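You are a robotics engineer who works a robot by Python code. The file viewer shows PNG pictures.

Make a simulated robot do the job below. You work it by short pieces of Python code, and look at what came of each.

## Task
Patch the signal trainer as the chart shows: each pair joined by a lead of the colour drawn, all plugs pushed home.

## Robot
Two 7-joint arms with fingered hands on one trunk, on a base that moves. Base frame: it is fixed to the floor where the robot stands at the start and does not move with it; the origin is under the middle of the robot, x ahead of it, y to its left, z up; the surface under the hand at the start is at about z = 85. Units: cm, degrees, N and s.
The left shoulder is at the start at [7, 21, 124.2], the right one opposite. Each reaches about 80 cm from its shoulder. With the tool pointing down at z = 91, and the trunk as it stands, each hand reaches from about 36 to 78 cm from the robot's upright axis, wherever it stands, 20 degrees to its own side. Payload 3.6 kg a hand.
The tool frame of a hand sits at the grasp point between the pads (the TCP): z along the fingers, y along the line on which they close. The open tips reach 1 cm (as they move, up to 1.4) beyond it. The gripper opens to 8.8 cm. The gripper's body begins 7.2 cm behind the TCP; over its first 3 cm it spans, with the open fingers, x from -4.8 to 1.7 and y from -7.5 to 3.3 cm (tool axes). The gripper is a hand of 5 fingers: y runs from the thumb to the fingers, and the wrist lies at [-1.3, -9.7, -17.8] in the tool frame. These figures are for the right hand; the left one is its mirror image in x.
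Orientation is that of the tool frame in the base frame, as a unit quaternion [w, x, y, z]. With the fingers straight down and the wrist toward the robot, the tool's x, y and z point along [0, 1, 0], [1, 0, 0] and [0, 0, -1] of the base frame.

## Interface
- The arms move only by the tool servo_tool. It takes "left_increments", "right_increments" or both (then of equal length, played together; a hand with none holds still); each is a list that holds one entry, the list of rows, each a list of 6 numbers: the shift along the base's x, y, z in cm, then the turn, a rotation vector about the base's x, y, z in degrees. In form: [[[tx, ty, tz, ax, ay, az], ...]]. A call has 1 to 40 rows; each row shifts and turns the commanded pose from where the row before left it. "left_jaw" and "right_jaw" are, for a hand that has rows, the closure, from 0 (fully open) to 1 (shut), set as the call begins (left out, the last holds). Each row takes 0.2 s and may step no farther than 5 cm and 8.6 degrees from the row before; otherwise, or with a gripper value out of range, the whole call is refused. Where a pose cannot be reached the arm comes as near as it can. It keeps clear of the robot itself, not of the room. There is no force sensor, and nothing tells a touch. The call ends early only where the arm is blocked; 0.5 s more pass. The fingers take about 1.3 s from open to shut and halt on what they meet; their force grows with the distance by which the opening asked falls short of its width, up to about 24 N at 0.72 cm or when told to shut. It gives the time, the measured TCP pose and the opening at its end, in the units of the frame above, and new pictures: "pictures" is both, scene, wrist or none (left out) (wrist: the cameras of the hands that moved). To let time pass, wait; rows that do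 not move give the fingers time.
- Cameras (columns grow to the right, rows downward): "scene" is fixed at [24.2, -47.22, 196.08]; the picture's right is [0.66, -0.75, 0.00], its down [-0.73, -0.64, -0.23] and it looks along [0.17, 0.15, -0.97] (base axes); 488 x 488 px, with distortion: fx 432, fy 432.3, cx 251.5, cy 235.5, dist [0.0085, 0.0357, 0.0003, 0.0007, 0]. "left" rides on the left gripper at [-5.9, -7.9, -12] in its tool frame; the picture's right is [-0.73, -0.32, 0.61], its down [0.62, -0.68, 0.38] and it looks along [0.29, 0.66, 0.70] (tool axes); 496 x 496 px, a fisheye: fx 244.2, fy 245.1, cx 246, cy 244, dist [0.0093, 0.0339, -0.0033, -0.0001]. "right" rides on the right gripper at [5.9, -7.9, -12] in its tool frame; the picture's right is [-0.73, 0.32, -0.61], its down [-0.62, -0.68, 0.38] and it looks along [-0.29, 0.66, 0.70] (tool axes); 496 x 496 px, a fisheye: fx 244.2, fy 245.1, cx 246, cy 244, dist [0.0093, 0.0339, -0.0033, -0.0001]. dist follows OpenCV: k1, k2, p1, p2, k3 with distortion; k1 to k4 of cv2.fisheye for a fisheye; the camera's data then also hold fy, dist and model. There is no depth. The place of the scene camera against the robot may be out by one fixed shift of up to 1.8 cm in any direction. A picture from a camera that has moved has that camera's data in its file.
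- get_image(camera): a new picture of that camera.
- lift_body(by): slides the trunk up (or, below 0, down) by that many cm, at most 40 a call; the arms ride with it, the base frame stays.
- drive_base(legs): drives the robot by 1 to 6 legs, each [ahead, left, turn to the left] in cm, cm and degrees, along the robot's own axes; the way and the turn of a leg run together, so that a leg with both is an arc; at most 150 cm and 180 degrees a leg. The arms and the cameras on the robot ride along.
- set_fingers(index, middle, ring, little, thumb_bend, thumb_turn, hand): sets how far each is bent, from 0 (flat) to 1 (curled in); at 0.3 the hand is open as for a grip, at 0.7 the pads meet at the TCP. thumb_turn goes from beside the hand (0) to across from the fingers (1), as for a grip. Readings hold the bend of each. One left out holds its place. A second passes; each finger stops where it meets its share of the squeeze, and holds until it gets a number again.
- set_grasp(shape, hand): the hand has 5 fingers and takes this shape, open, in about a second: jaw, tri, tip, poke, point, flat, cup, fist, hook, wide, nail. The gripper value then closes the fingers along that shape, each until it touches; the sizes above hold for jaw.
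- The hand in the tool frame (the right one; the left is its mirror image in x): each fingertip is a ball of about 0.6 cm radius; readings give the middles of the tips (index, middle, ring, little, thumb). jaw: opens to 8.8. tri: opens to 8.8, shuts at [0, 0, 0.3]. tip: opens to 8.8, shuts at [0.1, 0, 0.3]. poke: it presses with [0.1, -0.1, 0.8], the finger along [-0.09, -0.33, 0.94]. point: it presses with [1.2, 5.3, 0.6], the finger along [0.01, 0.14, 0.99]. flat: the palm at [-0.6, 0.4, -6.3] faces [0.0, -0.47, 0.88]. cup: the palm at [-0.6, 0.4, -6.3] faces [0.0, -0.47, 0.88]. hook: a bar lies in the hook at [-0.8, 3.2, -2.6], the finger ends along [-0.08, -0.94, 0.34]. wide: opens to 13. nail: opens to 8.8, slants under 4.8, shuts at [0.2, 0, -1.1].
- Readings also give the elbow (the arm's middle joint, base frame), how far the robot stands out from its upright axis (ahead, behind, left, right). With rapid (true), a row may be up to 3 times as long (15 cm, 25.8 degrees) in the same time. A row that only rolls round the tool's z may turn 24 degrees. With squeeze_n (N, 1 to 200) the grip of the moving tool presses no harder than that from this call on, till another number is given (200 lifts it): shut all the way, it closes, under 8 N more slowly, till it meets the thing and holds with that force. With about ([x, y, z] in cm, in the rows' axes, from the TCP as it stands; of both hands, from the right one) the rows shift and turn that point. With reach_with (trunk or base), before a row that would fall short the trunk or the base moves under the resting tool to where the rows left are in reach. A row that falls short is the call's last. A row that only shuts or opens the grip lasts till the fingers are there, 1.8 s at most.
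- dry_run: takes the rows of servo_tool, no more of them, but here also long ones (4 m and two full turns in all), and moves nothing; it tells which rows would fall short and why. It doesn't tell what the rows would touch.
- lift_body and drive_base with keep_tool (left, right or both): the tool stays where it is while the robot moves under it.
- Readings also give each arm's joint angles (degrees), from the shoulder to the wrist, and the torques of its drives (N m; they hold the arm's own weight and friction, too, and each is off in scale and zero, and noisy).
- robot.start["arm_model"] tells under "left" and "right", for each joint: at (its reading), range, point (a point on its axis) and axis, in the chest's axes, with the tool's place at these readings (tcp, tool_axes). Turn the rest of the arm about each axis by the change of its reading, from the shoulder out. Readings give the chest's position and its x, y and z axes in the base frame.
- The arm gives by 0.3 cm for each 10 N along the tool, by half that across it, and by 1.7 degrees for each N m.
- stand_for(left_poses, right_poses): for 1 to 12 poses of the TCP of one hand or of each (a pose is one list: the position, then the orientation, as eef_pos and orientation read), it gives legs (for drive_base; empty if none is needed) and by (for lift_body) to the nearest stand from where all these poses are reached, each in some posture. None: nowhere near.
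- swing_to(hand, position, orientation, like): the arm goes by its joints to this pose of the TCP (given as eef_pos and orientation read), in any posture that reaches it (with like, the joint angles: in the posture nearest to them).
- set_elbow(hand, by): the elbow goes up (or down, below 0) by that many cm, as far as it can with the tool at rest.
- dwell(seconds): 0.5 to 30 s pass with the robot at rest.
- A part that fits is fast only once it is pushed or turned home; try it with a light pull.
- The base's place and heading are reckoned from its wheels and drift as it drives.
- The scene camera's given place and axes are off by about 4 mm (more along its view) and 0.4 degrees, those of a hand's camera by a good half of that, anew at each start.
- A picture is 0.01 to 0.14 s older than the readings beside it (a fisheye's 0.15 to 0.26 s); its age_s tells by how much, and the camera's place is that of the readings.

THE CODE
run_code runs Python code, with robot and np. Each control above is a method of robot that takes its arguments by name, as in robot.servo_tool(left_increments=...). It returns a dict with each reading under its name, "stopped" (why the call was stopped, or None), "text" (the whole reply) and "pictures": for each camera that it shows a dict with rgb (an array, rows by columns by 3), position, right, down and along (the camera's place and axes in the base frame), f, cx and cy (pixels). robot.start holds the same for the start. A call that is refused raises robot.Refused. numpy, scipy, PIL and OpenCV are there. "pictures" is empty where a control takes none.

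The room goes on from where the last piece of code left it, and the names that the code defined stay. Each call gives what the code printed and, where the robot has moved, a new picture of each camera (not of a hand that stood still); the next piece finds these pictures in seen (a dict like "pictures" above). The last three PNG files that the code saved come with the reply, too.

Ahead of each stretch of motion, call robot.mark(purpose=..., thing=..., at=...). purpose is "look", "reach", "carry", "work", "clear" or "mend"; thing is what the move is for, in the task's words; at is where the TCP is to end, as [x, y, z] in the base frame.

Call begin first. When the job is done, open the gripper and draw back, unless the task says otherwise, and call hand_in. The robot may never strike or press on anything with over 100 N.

Request:
begin()

```text
The code runs in /workdir/runs/start0.
time_s: 0.0
left_eef_pos: [52.73, -8.32, 118.54]
left_orientation: [-0.001, 0.707, 0.707, 0.001]
left_opening: 8.78
left_shape: jaw
left_bend: [0.3, 0.3, 0.3, 0.3, 0.3, 0.97]
left_fingertips: [[-0.51, 4.92, 0.23], [0.89, 5.01, 0.31], [2.31, 5.01, 0.04], [3.65, 4.85, -1.59], [-0.03, -5.04, 0.06]]
left_joint angles: [115.5, 5.9, -97.8, 88.2, 78.6, -80.9, 84.1]
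left_joint torques: [13.95, 1.28, 6.47, -2.13, -0.51, 0.32, 0.0]
left_elbow: [34.95, 21.36, 136.91]
right_eef_pos: [37.52, -42.78, 116.5]
right_orientation: [-0.001, 0.707, 0.707, 0.0]
right_opening: 8.73
right_shape: jaw
right_bend: [0.3, 0.3, 0.3, 0.3, 0.3, 0.97]
right_fingertips: [[0.53, 4.9, 0.22], [-0.83, 5.03, 0.34], [-2.33, 5.01, 0.04], [-3.59, 4.84, -1.53], [-0.03, -4.98, 0.08]]
right_joint angles: [-60.3, 74.7, 87.3, 126.0, 85.8, -81.0, 20.9]
right_joint torques: [3.2, 5.16, 5.33, -0.93, -0.12, 0.5, 0.0]
right_elbow: [2.38, -51.35, 121.6]
trunk travel left (down, up): [-77.8, 16.2]
robot x, y, heading: [-0.2, -0.13, 0.2]
stands out: [59.1, 26.7, 27.4, 57.7]
chest position: [0.3, -0.23, 124.19]
chest axes: [[1.0, 0.0, -0.0021], [0.0, 1.0, 0.0018], [0.0021, -0.0018, 1.0]]
at 0 s; pictures: scene, right, left
```

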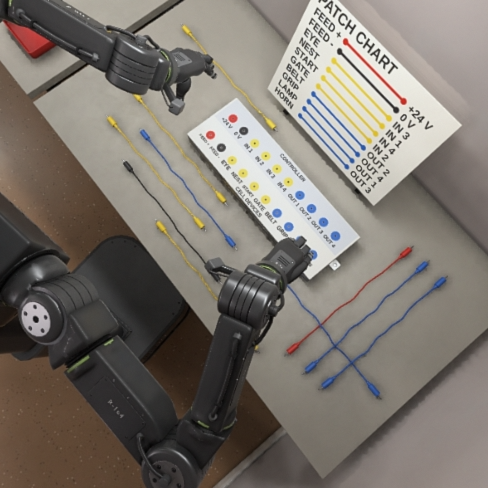

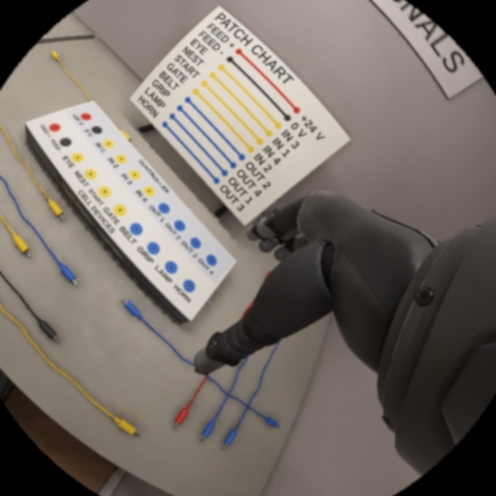

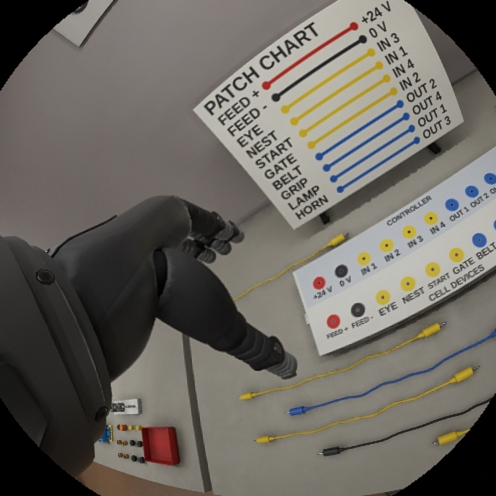

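```python
import cv2, numpy as np, json
from PIL import Image
print(robot.start.keys())
for k,v in robot.start.items():
    if k not in ('pictures','text'): print(k, v)
for k,p in robot.start['pictures'].items():
    print(k, {a:b for a,b in p.items() if a!='rgb'})
    im=Image.fromarray(p['rgb']); im.resize((im.width*3,im.height*3),Image.LANCZOS).save(f'{k}0.png')
```

```text
dict_keys(['stopped', 'text', 'time_s', 'left_eef_pos', 'left_orientation', 'left_opening', 'left_shape', 'left_bend', 'left_fingertips', 'left_joint angles', 'left_joint torques', 'left_elbow', 'right_eef_pos', 'right_orientation', 'right_opening', 'right_shape', 'right_bend', 'right_fingertips', 'right_joint angles', 'right_joint torques', 'right_elbow', 'trunk travel left (down, up)', 'robot x, y, heading', 'stands out', 'chest position', 'chest axes', 'pictures', 'arm_model'])
stopped None
time_s 0.0
left_eef_pos [52.73, -8.32, 118.54]
left_orientation [-0.001, 0.707, 0.707, 0.001]
left_opening 8.78
left_shape jaw
left_bend [0.3, 0.3, 0.3, 0.3, 0.3, 0.97]
left_fingertips [[-0.51, 4.92, 0.23], [0.89, 5.01, 0.31], [2.31, 5.01, 0.04], [3.65, 4.85, -1.59], [-0.03, -5.04, 0.06]]
left_joint angles [115.5, 5.9, -97.8, 88.2, 78.6, -80.9, 84.1]
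left_joint torques [13.95, 1.28, 6.47, -2.13, -0.51, 0.32, 0.0]
left_elbow [34.95, 21.36, 136.91]
right_eef_pos [37.52, -42.78, 116.5]
right_orientation [-0.001, 0.707, 0.707, 0.0]
right_opening 8.73
right_shape jaw
right_bend [0.3, 0.3, 0.3, 0.3, 0.3, 0.97]
right_fingertips [[0.53, 4.9, 0.22], [-0.83, 5.03, 0.34], [-2.33, 5.01, 0.04], [-3.59, 4.84, -1.53], [-0.03, -4.98, 0.08]]
right_joint angles [-60.3, 74.7, 87.3, 126.0, 85.8, -81.0, 20.9]
right_joint torques [3.2, 5.16, 5.33, -0.93, -0.12, 0.5, 0.0]
right_elbow [2.38, -51.35, 121.6]
trunk travel left (down, up) [-77.8, 16.2]
robot x, y, heading [-0.2, -0.13, 0.2]
stands out [59.1, 26.7, 27.4, 57.7]
chest position [0.3, -0.23, 124.19]
chest axes [[1.0, 0.0, -0.0021], [0.0, 1.0, 0.0018], [0.0021, -0.0018, 1.0]]
arm_model {'left': {'at': [115.51, 5.93, -97.77, 88.22, 78.65, -80.86, 84.06], 'range': [[-66.0, 170.0], [-23.0, 147.0], [-147.0, 147.0], [2.0, 144.0], [-164.0, 164.0], [-81.0, 81.0], [-172.0, 172.0]], 'point': [[6.74, 14.46, 0.0], [6.74, 21.26, -0.01], [14.99, 22.21, 3.95], [34.69, 21.58, 12.96], [38.95, 12.82, 13.64], [42.49, -6.62, 12.4], [45.81, -6.63, 8.02]], 'axis': [[0.0, -1.0, 0.0018], [-0.4325, 0.0016, 0.9016], [-0.8968, -0.1041, -0.43], [0.4159, 0.1328, -0.8997], [-0.1786, 0.9819, 0.0624], [-0.7924, -0.106, -0.6008], [-0.6043, 0.0013, 0.7968]], 'slides': [False, False, False, False, False, False, False], 'tcp': [52.23, -7.92, -5.35], 'tool_axes': [[-0.0012, 1.0, -0.0026], [1.0, 0.0012, 0.0031], [0.0031, -0.0025, -1.0]]}, 'right': {'at': [-60.26, 74.66, 87.32, 126.01, 85.82, -80.98, 20.9], 'range': [[-66.0, 170.0], [-23.0, 147.0], [-147.0, 147.0], [2.0, 144.0], [-164.0, 164.0], [-81.0, 81.0], [-172.0, 172.0]], 'point': [[6.74, -14.01, 0.05], [6.74, -20.8, 0.07], [4.63, -29.68, -1.13], [2.2, -51.16, -2.64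], [10.86, -50.58, 1.83], [27.29, -43.58, 10.39], [30.61, -43.58, 6.0]], 'axis': [[0.0, -1.0, 0.0018], [-0.4979, 0.0016, 0.8673], [-0.2295, -0.9646, -0.13], [-0.4583, -0.0107, 0.8887], [0.8295, 0.3539, 0.432], [0.285, -0.9335, 0.2176], [0.6044, -0.0012, -0.7967]], 'slides': [False, False, False, False, False, False, False], 'tcp': [37.03, -42.35, -7.37], 'tool_axes': [[-0.0008, 1.0, -0.0021], [1.0, 0.0008, 0.0032], [0.0032, -0.0021, -1.0]]}}
scene {'position': array([ 24.2 , -47.22, 196.08]), 'right': array([ 0.6582, -0.7528,  0.    ]), 'down': array([-0.7329, -0.6408, -0.2288]), 'along': array([ 0.1723,  0.1506, -0.9735]), 'f': 432.0, 'cx': 251.5, 'cy': 235.5, 'fy': 432.3, 'dist': array([0.0085, 0.0357, 0.0003, 0.0007, 0.    ]), 'model': 'radial', 'age_s': 0.067}
right {'position': array([ 29.57, -36.93, 128.59]), 'right': array([ 0.324 , -0.727 ,  0.6054]), 'down': array([-0.6825, -0.6228, -0.3826]), 'along': array([ 0.6552, -0.2892, -0.6979]), 'f': 244.2, 'cx': 246.0, 'cy': 244.0, 'fy': 245.1, 'dist': array([ 0.0093,  0.0339, -0.0033, -0.0001]), 'model': 'fisheye', 'age_s': 0.235}
left {'position': array([ 44.9 , -14.26, 130.73]), 'right': array([-0.323 , -0.725 , -0.6084]), 'down': array([-0.6823,  0.6238, -0.3811]), 'along': array([ 0.6558,  0.292 , -0.6962]), 'f': 244.2, 'cx': 246.0, 'cy': 244.0, 'fy': 245.1, 'dist': array([ 0.0093,  0.0339, -0.0033, -0.0001]), 'model': 'fisheye', 'age_s': 0.252}
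at 0 s; pictures: scene0.png, right0.png, left0.png
```

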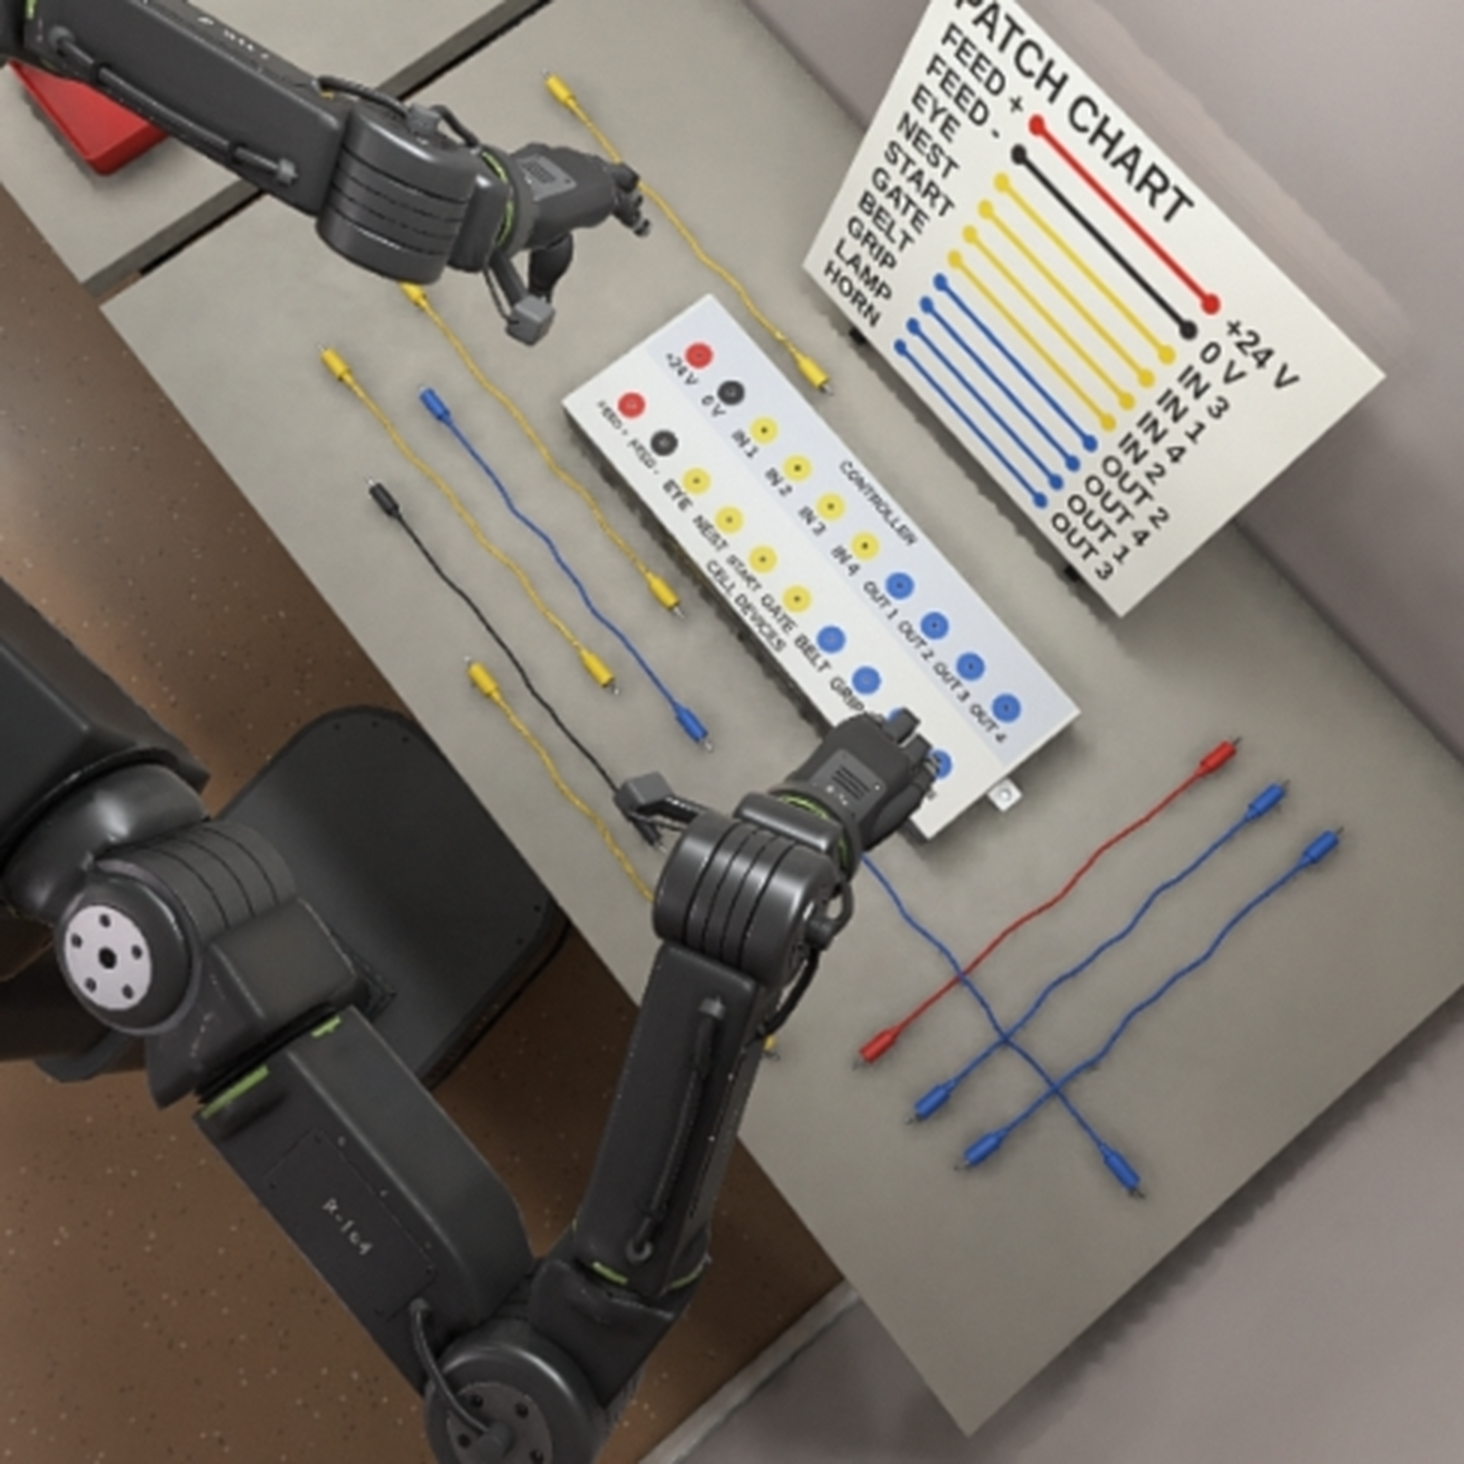

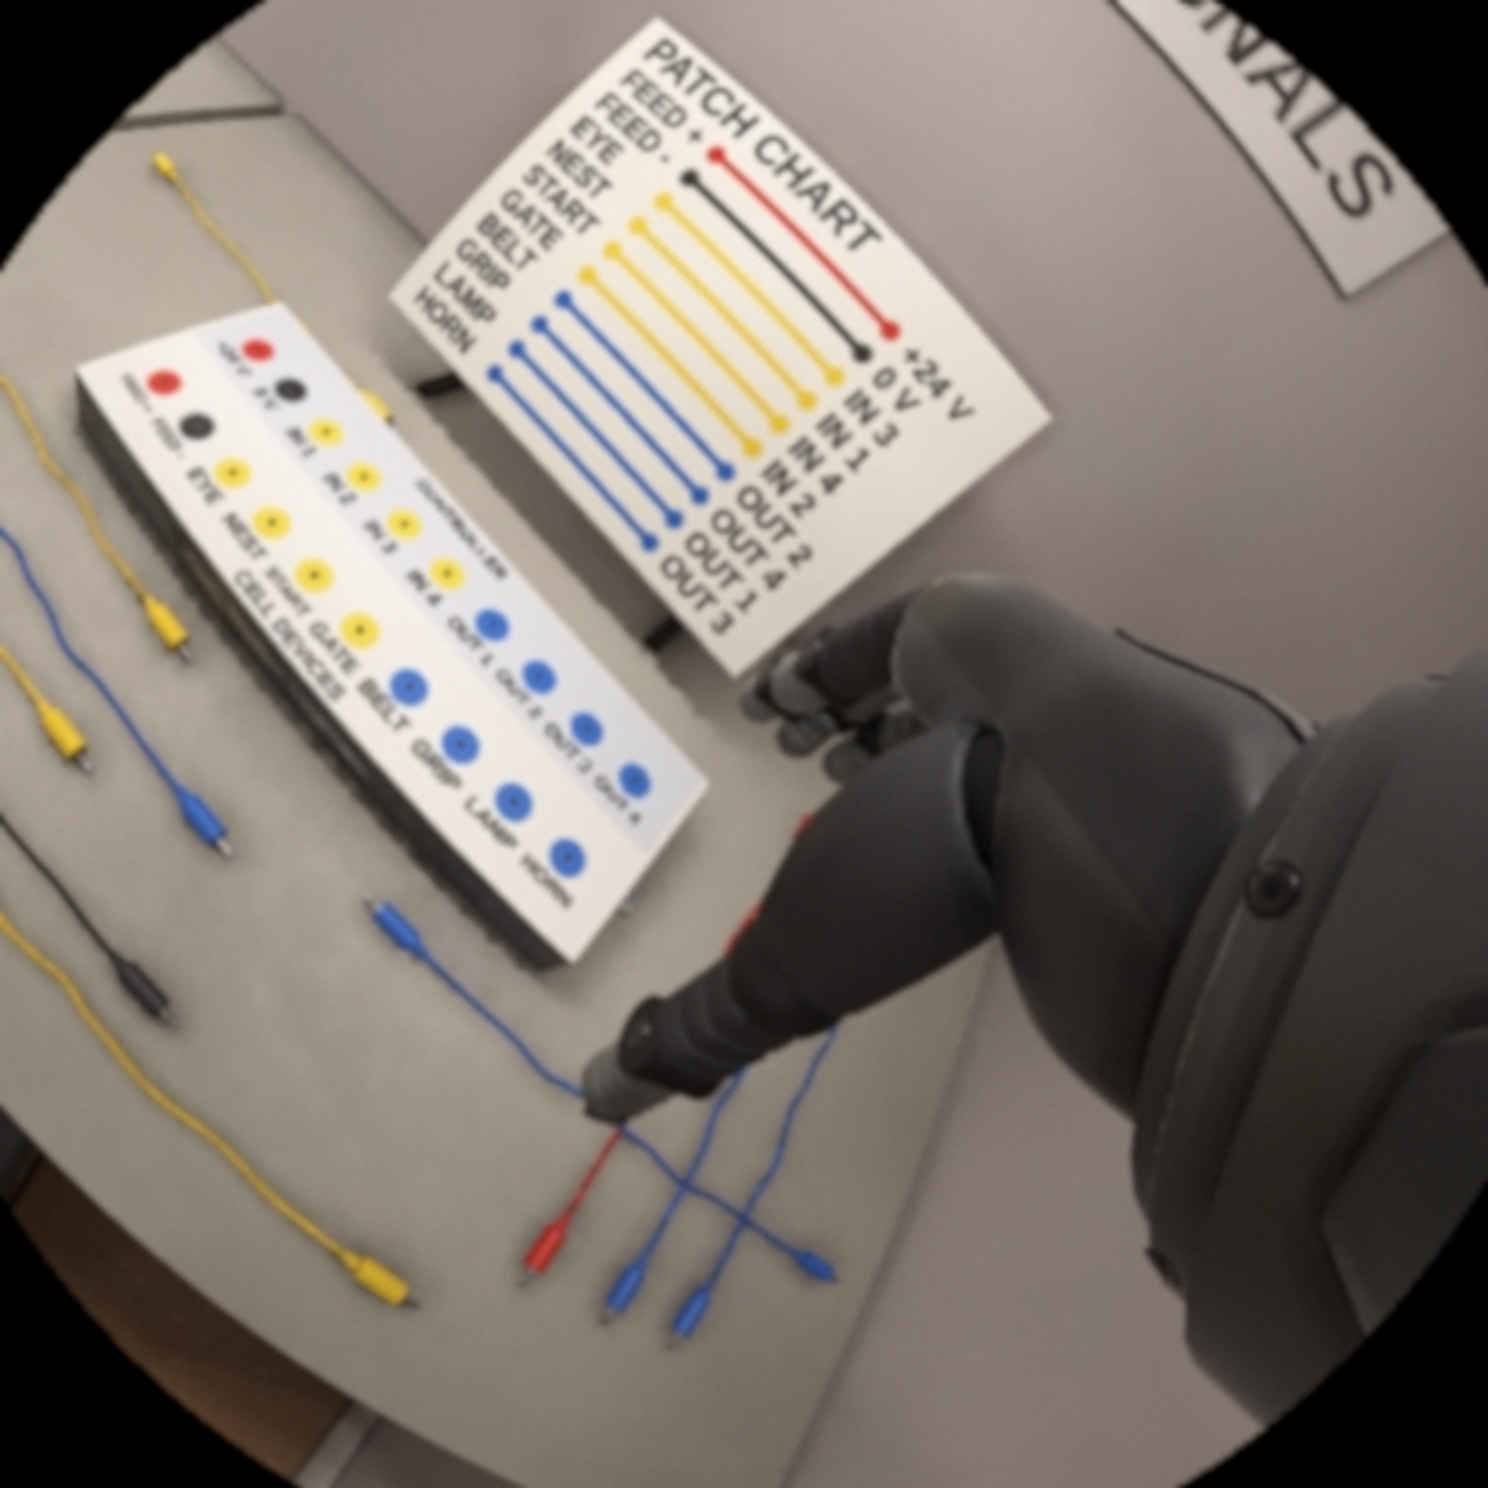

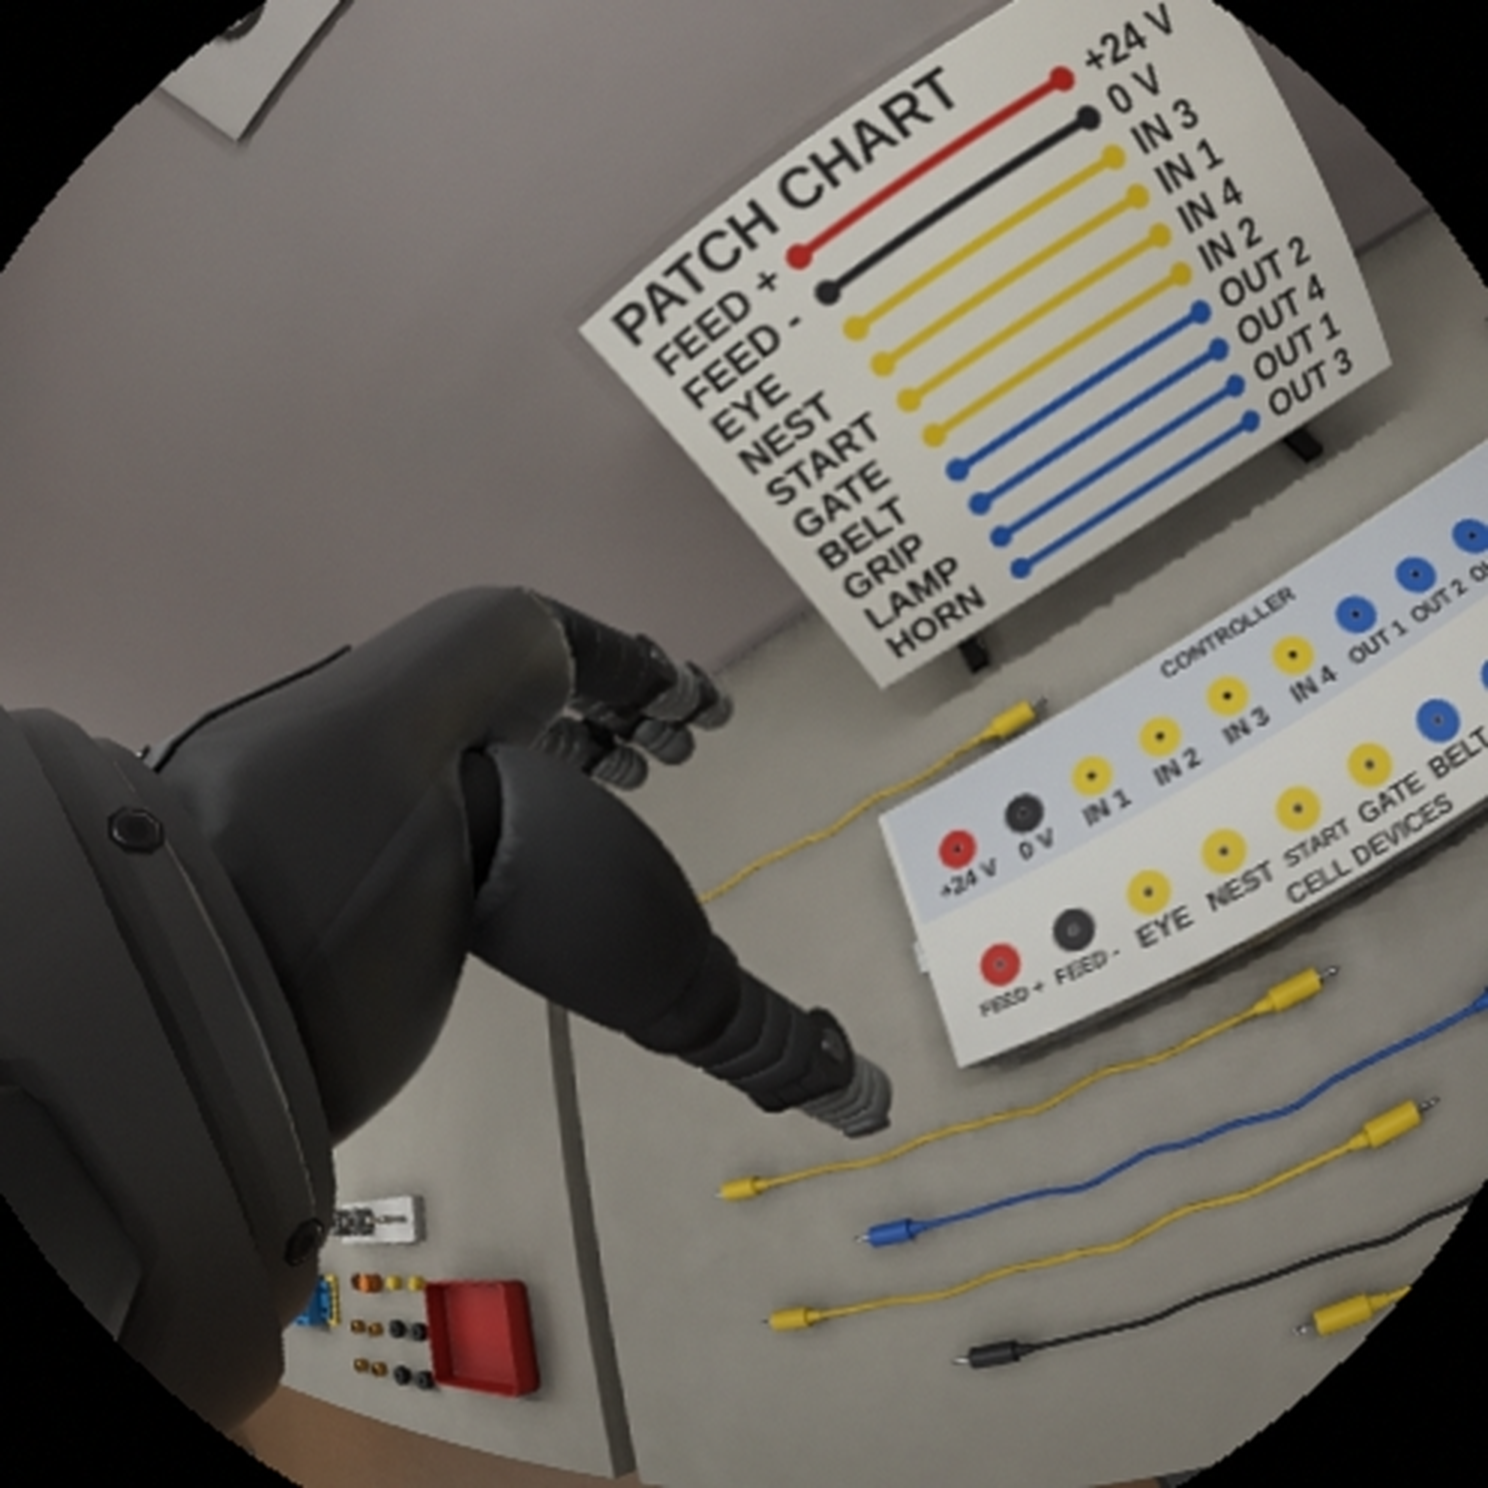

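```python
from scipy.spatial.transform import Rotation as Rot
from scipy.optimize import least_squares
def camR(p): 
    M=np.array([p['right'],p['down'],p['along']]).T
    U,S,Vt=np.linalg.svd(M); return U@Vt
def Kmat(p): return np.array([[p['f'],0,p['cx']],[0,p['fy'],p['cy']],[0,0,1.]])
def ray(p,uv):
    uv=np.array(uv,float).reshape(-1,1,2)
    if p['model']=='fisheye':
        xd=(uv[:,0,0]-p['cx'])/p['f']; yd=(uv[:,0,1]-p['cy'])/p['fy']; rd=np.hypot(xd,yd); th=rd.copy(); k=p['dist']
        for _ in range(20):
            t2=th*th; f=th*(1+k[0]*t2+k[1]*t2**2+k[2]*t2**3+k[3]*t2**4)-rd
            th-=f/(1+3*k[0]*t2+5*k[1]*t2**2+7*k[2]*t2**3+9*k[3]*t2**4)
        s=np.sin(th)/np.maximum(rd,1e-9); d=np.c_[xd*s,yd*s,np.cos(th)]
    else:
        n=cv2.undistortPoints(uv,Kmat(p),np.array(p['dist']))[:,0]; d=np.c_[n,np.ones(len(n))]; d/=np.linalg.norm(d,axis=1)[:,None]
    return d@camR(p).T
def proj(p,X):
    X=np.array(X,float); sh=X.shape[:-1]; c=(X.reshape(-1,3)-p['position'])@camR(p); k=p['dist']
    if p['model']=='fisheye':
        r=np.hypot(c[:,0],c[:,1]); th=np.arctan2(r,c[:,2]); t2=th*th
        rd=th*(1+k[0]*t2+k[1]*t2**2+k[2]*t2**3+k[3]*t2**4); s=rd/np.maximum(r,1e-9); x=c[:,0]*s; y=c[:,1]*s
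    else:
        x=c[:,0]/c[:,2]; y=c[:,1]/c[:,2]; r2=x*x+y*y; g=1+k[0]*r2+k[1]*r2**2+k[4]*r2**3
        x,y=x*g+2*k[2]*x*y+k[3]*(r2+2*x*x), y*g+k[2]*(r2+2*y*y)+2*k[3]*x*y
    return np.c_[x*p['f']+p['cx'],y*p['fy']+p['cy']].reshape(sh+(2,))
def onz(p,uv,z):
    d=ray(p,uv); t=(z-p['position'][2])/d[:,2]; return np.squeeze(p['position']+d*t[:,None])
def tri(obs):
    A=np.zeros((3,3)); b=np.zeros(3)
    for p,uv in obs:
        d=ray(p,uv)[0]; M=np.eye(3)-np.outer(d,d); A+=M; b+=M@p['position']
    X=np.linalg.solve(A,b); return X,[np.round(proj(p,X)-np.array(uv),1) for p,uv in obs]
np.set_printoptions(precision=2,suppress=True,linewidth=160)
S0,R0,L0=[robot.start['pictures'][k] for k in ('scene','right','left')]
def u3(x,y): return ((x+.5)/3-.5,(y+.5)/3-.5)
names_f=['FEED+','FEED-','EYE','NEST','START','GATE','BELT','GRIP','LAMP','HORN']
names_b=['+24V','0V','IN1','IN2','IN3','IN4','OUT1','OUT2','OUT3','OUT4']
sL={'+24V':(957,849),'0V':(1024,812),'IN1':(1092,775),'IN2':(1160,736),'IN3':(1227,695),'IN4':(1293,654),'OUT1':(1356,614),'OUT2':(1416,574),'FEED+':(1000,964),'FEED-':(1073,929),'EYE':(1148,891),'NEST':(1224,851),'START':(1298,808),'GATE':(1370,764),'BELT':(1438,720)}
sR={'+24V':(258,350),'0V':(291,390),'IN1':(326,432),'IN2':(364,477),'IN3':(404,524),'IN4':(447,574),'OUT1':(492,625),'OUT2':(539,677),'OUT3':(587,729),'OUT4':(634,780),'FEED+':(164,382),'FEED-':(197,426),'EYE':(232,472),'NEST':(272,522),'START':(314,575),'GATE':(360,630),'BELT':(409,687),'GRIP':(460,745),'LAMP':(513,802),'HORN':(567,858)}
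sS={'+24V':(699,355),'0V':(731,392),'IN1':(764,430),'IN2':(797,468),'IN3':(831,506),'IN4':(865,546),'OUT1':(899,585),'OUT2':(934,625),'OUT3':(970,666),'OUT4':(1006,707),'FEED+':(631,405),'FEED-':(664,442),'EYE':(696,481),'NEST':(729,519),'START':(763,559),'GATE':(797,598),'BELT':(831,639),'GRIP':(866,680)}
for n in names_b+names_f:
    s=n+' '
    if n in sL: X,e=tri([(L0,u3(*sL[n])),(R0,u3(*sR[n]))]); s+=f'LR {X} {e[0]}'
    if n in sS: X,e=tri([(S0,u3(*sS[n])),(R0,u3(*sR[n]))]); s+=f' SR {X} {e[0]}'
    print(s)
print('plug',tri([(L0,u3(1295,990)),(R0,u3(166,622))]),tri([(L0,u3(1393,1123)),(R0,u3(63,732))]))
```

```text
+24V LR [64.03 -6.79 89.65] [0.  0.9] SR [65.03 -5.18 88.08] [1.4 0.1]
0V LR [ 63.18 -11.46  89.76] [0.1 1.1] SR [64.18 -9.9  88.11] [1.6 0.3]
IN1 LR [ 62.28 -16.02  89.87] [0.1 1. ] SR [ 63.23 -14.69  88.33] [1.6 0.5]
IN2 LR [ 61.45 -20.57  89.9 ] [0.1 0.9] SR [ 62.29 -19.43  88.53] [1.7 0.8]
IN3 LR [ 60.61 -25.1   89.99] [0.1 1.1] SR [ 61.42 -24.11  88.69] [1.6 1. ]
IN4 LR [ 59.76 -29.67  90.03] [0.2 1.1] SR [ 60.29 -28.88  89.16] [1.5 1.3]
OUT1 LR [ 58.9  -34.18  90.09] [0.1 1. ] SR [ 59.24 -33.5   89.62] [1.4 1.7]
OUT2 LR [ 58.07 -38.7   90.17] [0.1 0.9] SR [ 58.18 -38.08  90.14] [1.1 2. ]
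OUT3  SR [ 57.19 -42.61  90.54] [0.8 2. ]
OUT4  SR [ 56.31 -47.04  90.72] [0.5 2. ]
FEED+ LR [56.43 -5.47 89.7 ] [-0.   0.8] SR [57.37 -3.64 87.82] [ 1.2 -0.1]
FEED- LR [ 55.64 -10.06  89.7 ] [0.  0.9] SR [56.71 -8.27 87.59] [1.2 0. ]
EYE LR [ 54.76 -14.64  89.88] [0. 1.] SR [ 55.71 -13.09  87.87] [1.4 0.2]
NEST LR [ 53.91 -19.24  89.94] [0.  0.7] SR [ 54.94 -17.81  87.85] [1.7 0.4]
START LR [ 53.08 -23.78  89.97] [0.1 0.8] SR [ 53.95 -22.65  88.16] [1.6 0.7]
GATE LR [ 52.24 -28.33  90.06] [0.1 0.8] SR [ 52.99 -27.4   88.56] [1.6 1.2]
BELT LR [ 51.43 -32.86  90.07] [0.1 0.7] SR [ 51.72 -32.2   89.58] [1.4 1.6]
GRIP  SR [ 50.61 -36.81  90.31] [1.  1.9]
LAMP 
HORN 
plug (array([ 45.93, -18.26,  86.23]), [array([0. , 0.7]), array([ 0.6, -0.1])]) (array([ 36.97, -18.7 ,  85.89]), [array([0. , 0.6]), array([ 0.5, -0.1])])
at 0 s; pictures: none, as the robot has not moved
```

```python
def ortho(p,x0,x1,y0,y1,z,s=10,grid=5):
    xs=np.arange(x1,x0,-1/s); ys=np.arange(y1,y0,-1/s)
    G=np.stack(np.broadcast_arrays(xs[:,None],ys[None,:],z),-1).astype(float)
    uv=proj(p,G).astype(np.float32)
    im=cv2.remap(p['rgb'],uv[...,0],uv[...,1],cv2.INTER_CUBIC)
    im=np.ascontiguousarray(im)
    if grid:
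        for x in np.arange(np.ceil(x0/grid)*grid,x1,grid):
            r=int(round((x1-x)*s)); cv2.line(im,(0,r),(8,r),(255,0,255),1); cv2.putText(im,f'{x:g}',(10,r+4),0,.4,(255,0,255),1)
            for y in np.arange(np.ceil(y0/grid)*grid,y1,grid):
                c=int(round((y1-y)*s)); cv2.drawMarker(im,(c,r),(255,0,255),cv2.MARKER_CROSS,5,1)
        for y in np.arange(np.ceil(y0/grid)*grid,y1,grid):
            c=int(round((y1-y)*s)); cv2.line(im,(c,0),(c,8),(255,0,255),1); cv2.putText(im,f'{y:g}',(c-10,20),0,.4,(255,0,255),1)
    return im
def save(im,n): Image.fromarray(im).save(n)
save(ortho(S0,10,90,-100,30,85.8,11),'a.png')
save(np.vstack([ortho(L0,40,52,-25,-10,85.8,50,1),ortho(L0,30,42,-25,-10,85.8,50,1)]),'b.png')
save(ortho(R0,10,90,-100,30,85.8,11),'c.png')
```

```text
at 0 s; pictures: a.png, b.png, c.png
```

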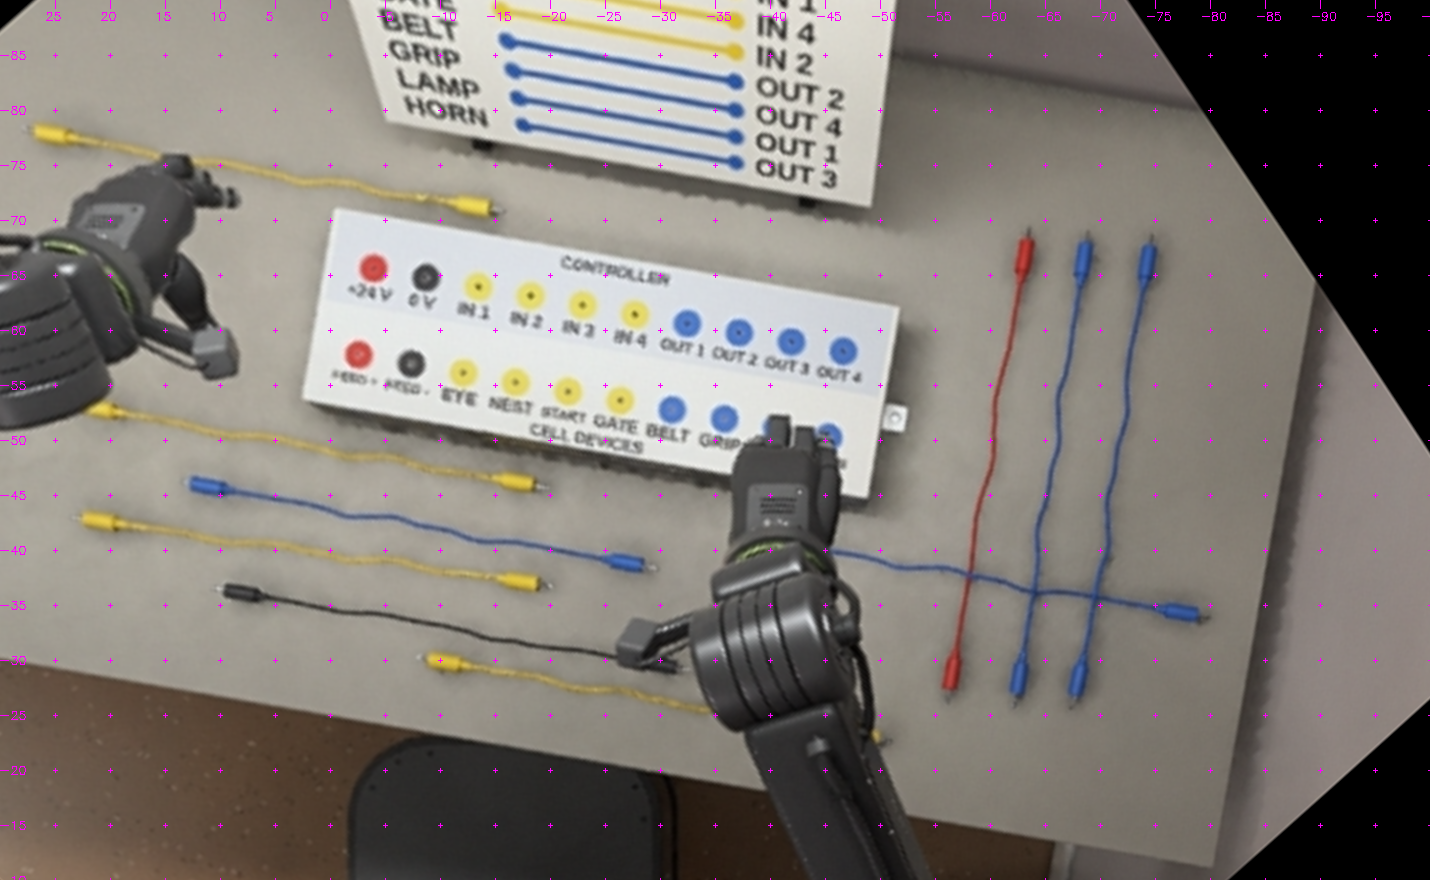

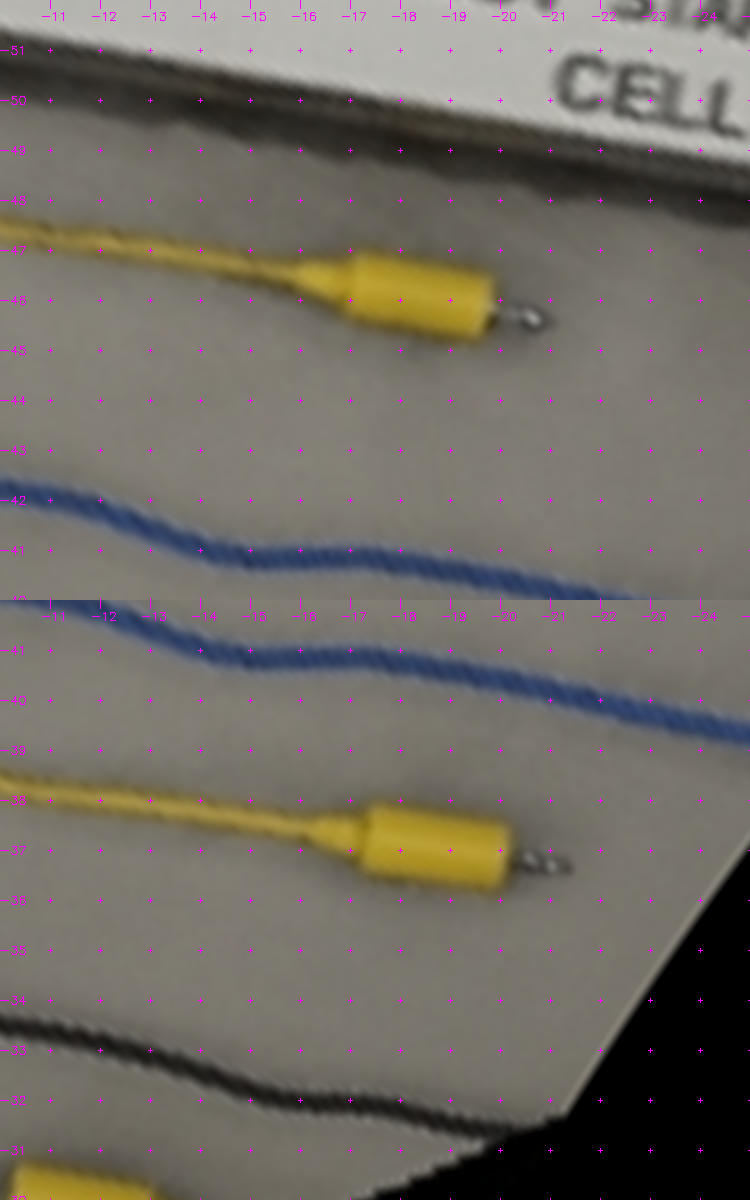

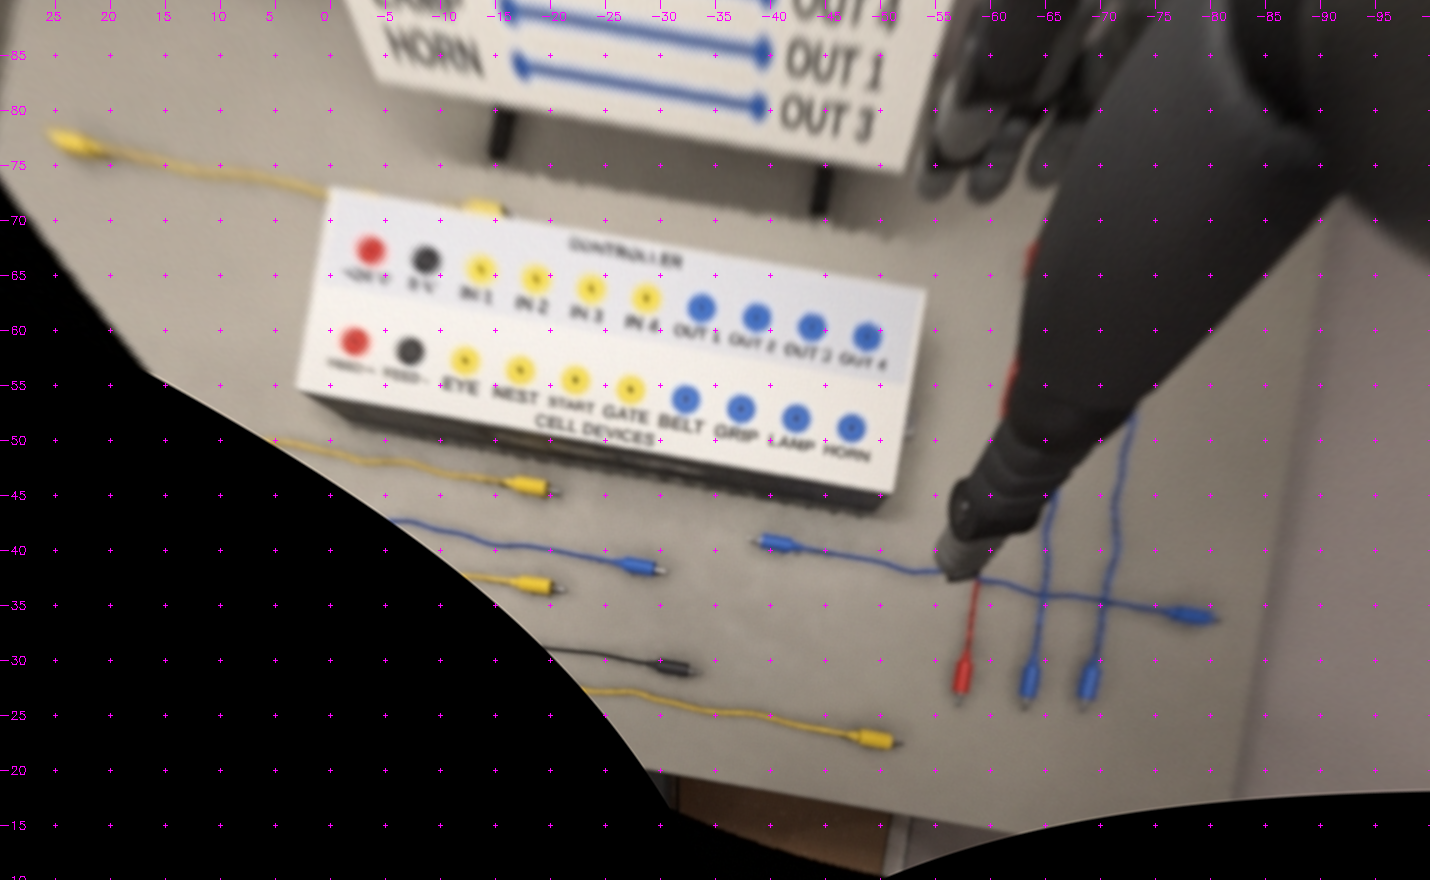

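```python
robot.mark(purpose='reach',thing='plug of a lead',at=[37.5,-42.8,116.5])
r=robot.set_grasp(shape='tip',hand='right')
print(r['text'])
pr=robot.get_image(camera='right')['pictures']['right']
pl=robot.get_image(camera='left')['pictures']['left']
def up(p,s=3,box=None):
    im=Image.fromarray(p['rgb'])
    if box: im=im.crop(box)
    return np.array(im.resize((im.width*s,im.height*s),Image.BICUBIC))
save(up(pr,2),'a.png')
```

```text
time_s: 0.9
left_eef_pos: [52.73, -8.29, 118.58]
left_orientation: [-0.001, 0.707, 0.707, 0.001]
left_opening: 8.78
left_shape: jaw
left_bend: [0.3, 0.3, 0.3, 0.3, 0.3, 0.97]
left_fingertips: [[-0.51, 4.92, 0.23], [0.89, 5.01, 0.31], [2.31, 5.01, 0.04], [3.65, 4.85, -1.59], [-0.03, -5.04, 0.06]]
left_joint angles: [115.5, 5.9, -97.7, 88.2, 78.7, -80.9, 83.9]
left_joint torques: [14.26, 1.0, 6.57, -2.58, -0.58, 0.28, 0.03]
left_elbow: [35.16, 21.0, 137.26]
right_eef_pos: [37.5, -42.75, 116.51]
right_orientation: [-0.001, 0.707, 0.707, 0.0]
right_opening: 8.78
right_shape: tip
right_bend: [0.31, 0.9, 0.92, 0.92, 0.33, 0.97]
right_fingertips: [[0.03, 4.94, 0.21], [-0.85, -0.35, -3.59], [-2.14, -0.72, -4.18], [-3.12, -0.84, -4.61], [-0.03, -4.98, 0.08]]
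right_joint angles: [-60.2, 74.7, 87.3, 126.0, 85.9, -81.0, 21.0]
right_joint torques: [3.17, 5.61, 5.28, -1.14, -0.1, 0.5, -0.01]
right_elbow: [2.38, -51.35, 121.6]
trunk travel left (down, up): [-77.8, 16.2]
robot x, y, heading: [-0.2, -0.13, 0.2]
stands out: [59.1, 26.7, 27.4, 57.7]
chest position: [0.3, -0.23, 124.19]
chest axes: [[1.0, 0.0, -0.0021], [0.0, 1.0, 0.0018], [0.0021, -0.0018, 1.0]]
at 1 s; pictures: scene, a.png
```

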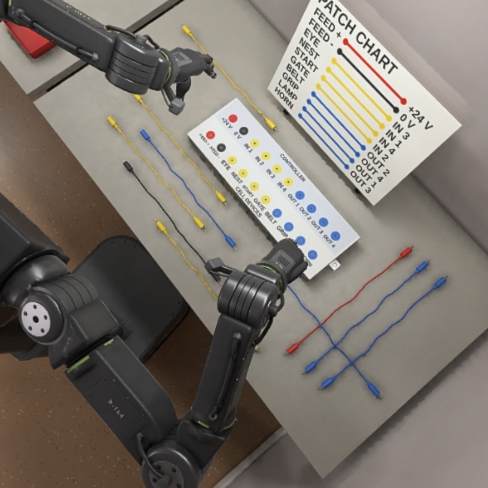

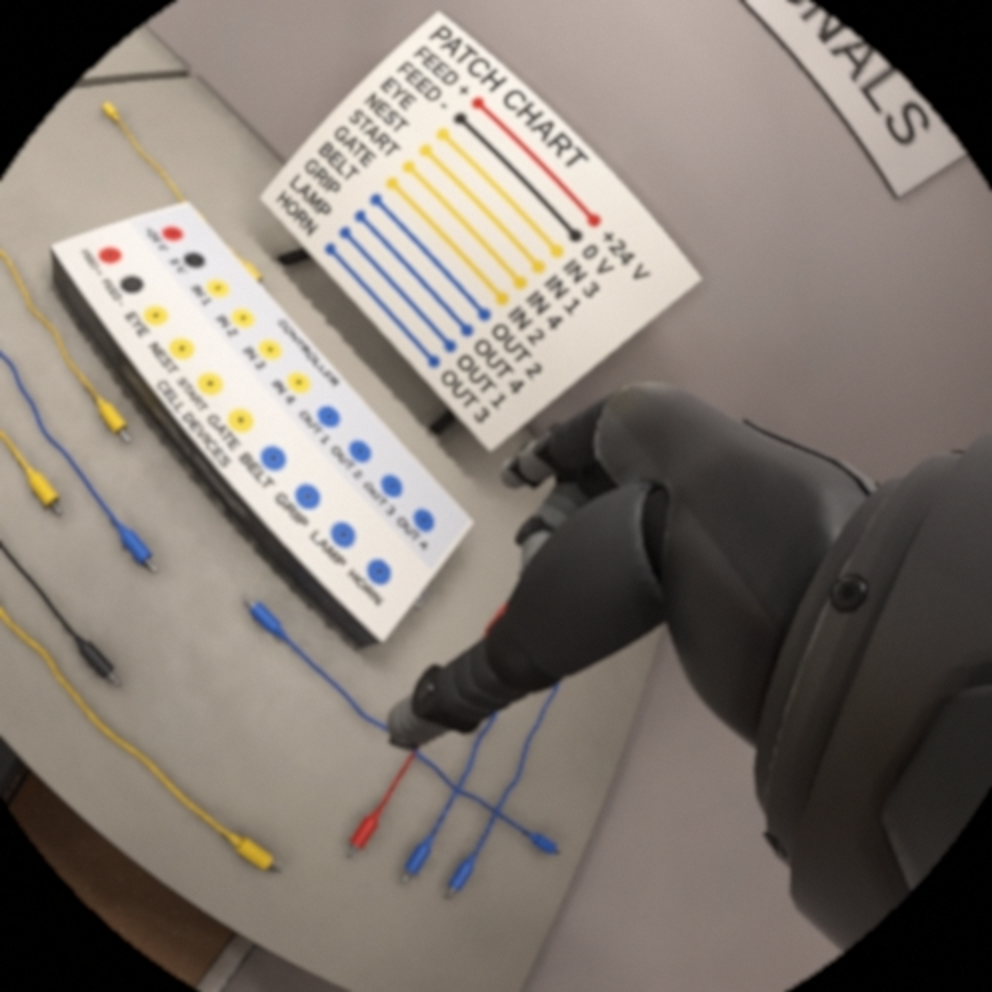

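```python
AM=robot.start['arm_model']
def q2R(q): return Rot.from_quat([q[1],q[2],q[3],q[0]]).as_matrix()
def R2q(R): x,y,z,w=Rot.from_matrix(R).as_quat(); return [float(w),float(x),float(y),float(z)]
def rv(a,deg): 
    a=np.array(a,float); a=a/np.linalg.norm(a); t=np.radians(deg); Kx=np.array([[0,-a[2],a[1]],[a[2],0,-a[0]],[-a[1],a[0],0]])
    return np.eye(3)+np.sin(t)*Kx+(1-np.cos(t))*Kx@Kx
def fk(h,q):
    m=AM[h]; R=np.eye(3); t=np.zeros(3); pts=[]; axs=[]
    for i in range(7):
        p=np.array(m['point'][i]); a=np.array(m['axis'][i]); pts.append(R@p+t); axs.append(R@a)
        Ri=rv(a,q[i]-m['at'][i]); t=t+R@(p-Ri@p); R=R@Ri
    return R@np.array(m['tcp'])+t, R@np.array(m['tool_axes']).T, np.array(pts), np.array(axs)
YAW=-10.4
U=np.array([np.cos(np.radians(YAW)),np.sin(np.radians(YAW)),0]); V=np.array([-U[1],U[0],0]); Z=np.array([0,0,1.])
def uv2w(u,v,z): return u*U+v*V+z*Z
def w2uv(X): X=np.array(X); return np.stack([X@U,X@V,X@Z],-1)
def hd(deg): return np.array([np.cos(np.radians(deg)),np.sin(np.radians(deg)),0])
def a_tool(h,var,th):
    s=(1 if h=='right' else -1)*(1 if var==1 else -1); t=np.radians(th)
    return np.array([s*np.cos(t),0,np.sin(t)])
def frame_from(a_t,b_t,a_w,b_w):
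    def F(a,b): a=a/np.linalg.norm(a); b=b-a*(a@b); b/=np.linalg.norm(b); return np.c_[a,b,np.cross(a,b)]
    return F(np.array(a_w,float),np.array(b_w,float))@F(np.array(a_t,float),np.array(b_t,float)).T
def R_pick(h,var,th,pinhead):
    return frame_from(a_tool(h,var,th),[0,0,1],hd(pinhead),[0,0,-1])
def R_ins(h,var,th,hh):
    return frame_from(a_tool(h,var,th),[0,0,1],[0,0,-1],hd(hh))
# analytic-ish IK: scan over elbow swivel by damped least squares from several seeds
def ik(h,P,R,q0,chest,w0=0.0,it=60):
    cp,cR=chest; Pc=cR.T@(P-cp); Rc=cR.T@R; q=np.array(q0,float); rg=np.array(AM[h]['range'])
    for k in range(it):
        p,r,pts,axs=fk(h,q); e=np.r_[Pc-p,20*Rot.from_matrix(Rc@r.T).as_rotvec()]
        if np.abs(e).max()<0.02: break
        J=np.vstack([np.cross(axs,p-pts).T,20*axs.T]); free=np.ones(7,bool)
        for _ in range(3):
            Jf=J*free; dq=np.degrees(Jf.T@np.linalg.solve(Jf@Jf.T+1.0*np.eye(6),e))
            bad=((q<=rg[:,0]+1e-6)&(dq<0))|((q>=rg[:,1]-1e-6)&(dq>0))
            if not bad.any(): break
            free&=~bad
        dq*=min(1,20/max(np.abs(dq).max(),1e-9)); q=np.clip(q+dq,rg[:,0],rg[:,1])
    return q,np.abs(e).max(),(cR@pts.T).T+cp
seeds={'right':[[20,30,60,90,60,-40,20],[-30,70,87,110,85,-60,20],[60,20,20,60,0,0,0],[90,10,90,80,90,-60,0]]}
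print(fk('right',r['right_joint angles'])[0]+r['chest position'])
for h in AM:
    P=np.array(AM[h]['point']); print(h,np.linalg.norm(P[3]-P[1]),np.linalg.norm(P[5]-P[3]))
    p,R,pts,axs=fk(h,[0]*7); print(p,pts,axs,R,sep='\n')
```

```text
[ 37.34 -42.54 116.84]
left 30.81437651486721 29.264203389123715
[  3.93  19.84 -79.84]
[[  6.74  14.46   0.  ]
 [  6.74  21.26  -0.01]
 [  6.76  21.24  -9.21]
 [  9.72  21.19 -30.68]
 [  6.82  21.18 -40.01]
 [  6.86  21.14 -59.81]
 [  6.87  21.13 -65.3 ]]
[[ 0. -1.  0.]
 [ 1. -0.  0.]
 [-0.  0.  1.]
 [ 0. -1.  0.]
 [-0.  0.  1.]
 [-0. -1.  0.]
 [-0.  0.  1.]]
[[ 0.   0.8 -0.6]
 [ 1.  -0.  -0. ]
 [-0.  -0.6 -0.8]]
right 30.816964483868293 29.27021352843194
[  3.94 -19.68 -79.78]
[[  6.74 -14.01   0.05]
 [  6.73 -20.8    0.07]
 [  6.76 -20.82  -9.14]
 [  9.71 -20.86 -30.61]
 [  6.83 -20.87 -39.93]
 [  6.87 -20.91 -59.74]
 [  6.87 -20.91 -65.24]]
[[ 0. -1.  0.]
 [-1.  0. -0.]
 [ 0. -0. -1.]
 [-0. -1.  0.]
 [ 0. -0. -1.]
 [-0. -1.  0.]
 [ 0. -0. -1.]]
[[ 0.   0.8 -0.6]
 [ 1.  -0.  -0. ]
 [-0.  -0.6 -0.8]]
at 1 s; pictures: none, as the robot has not moved
```

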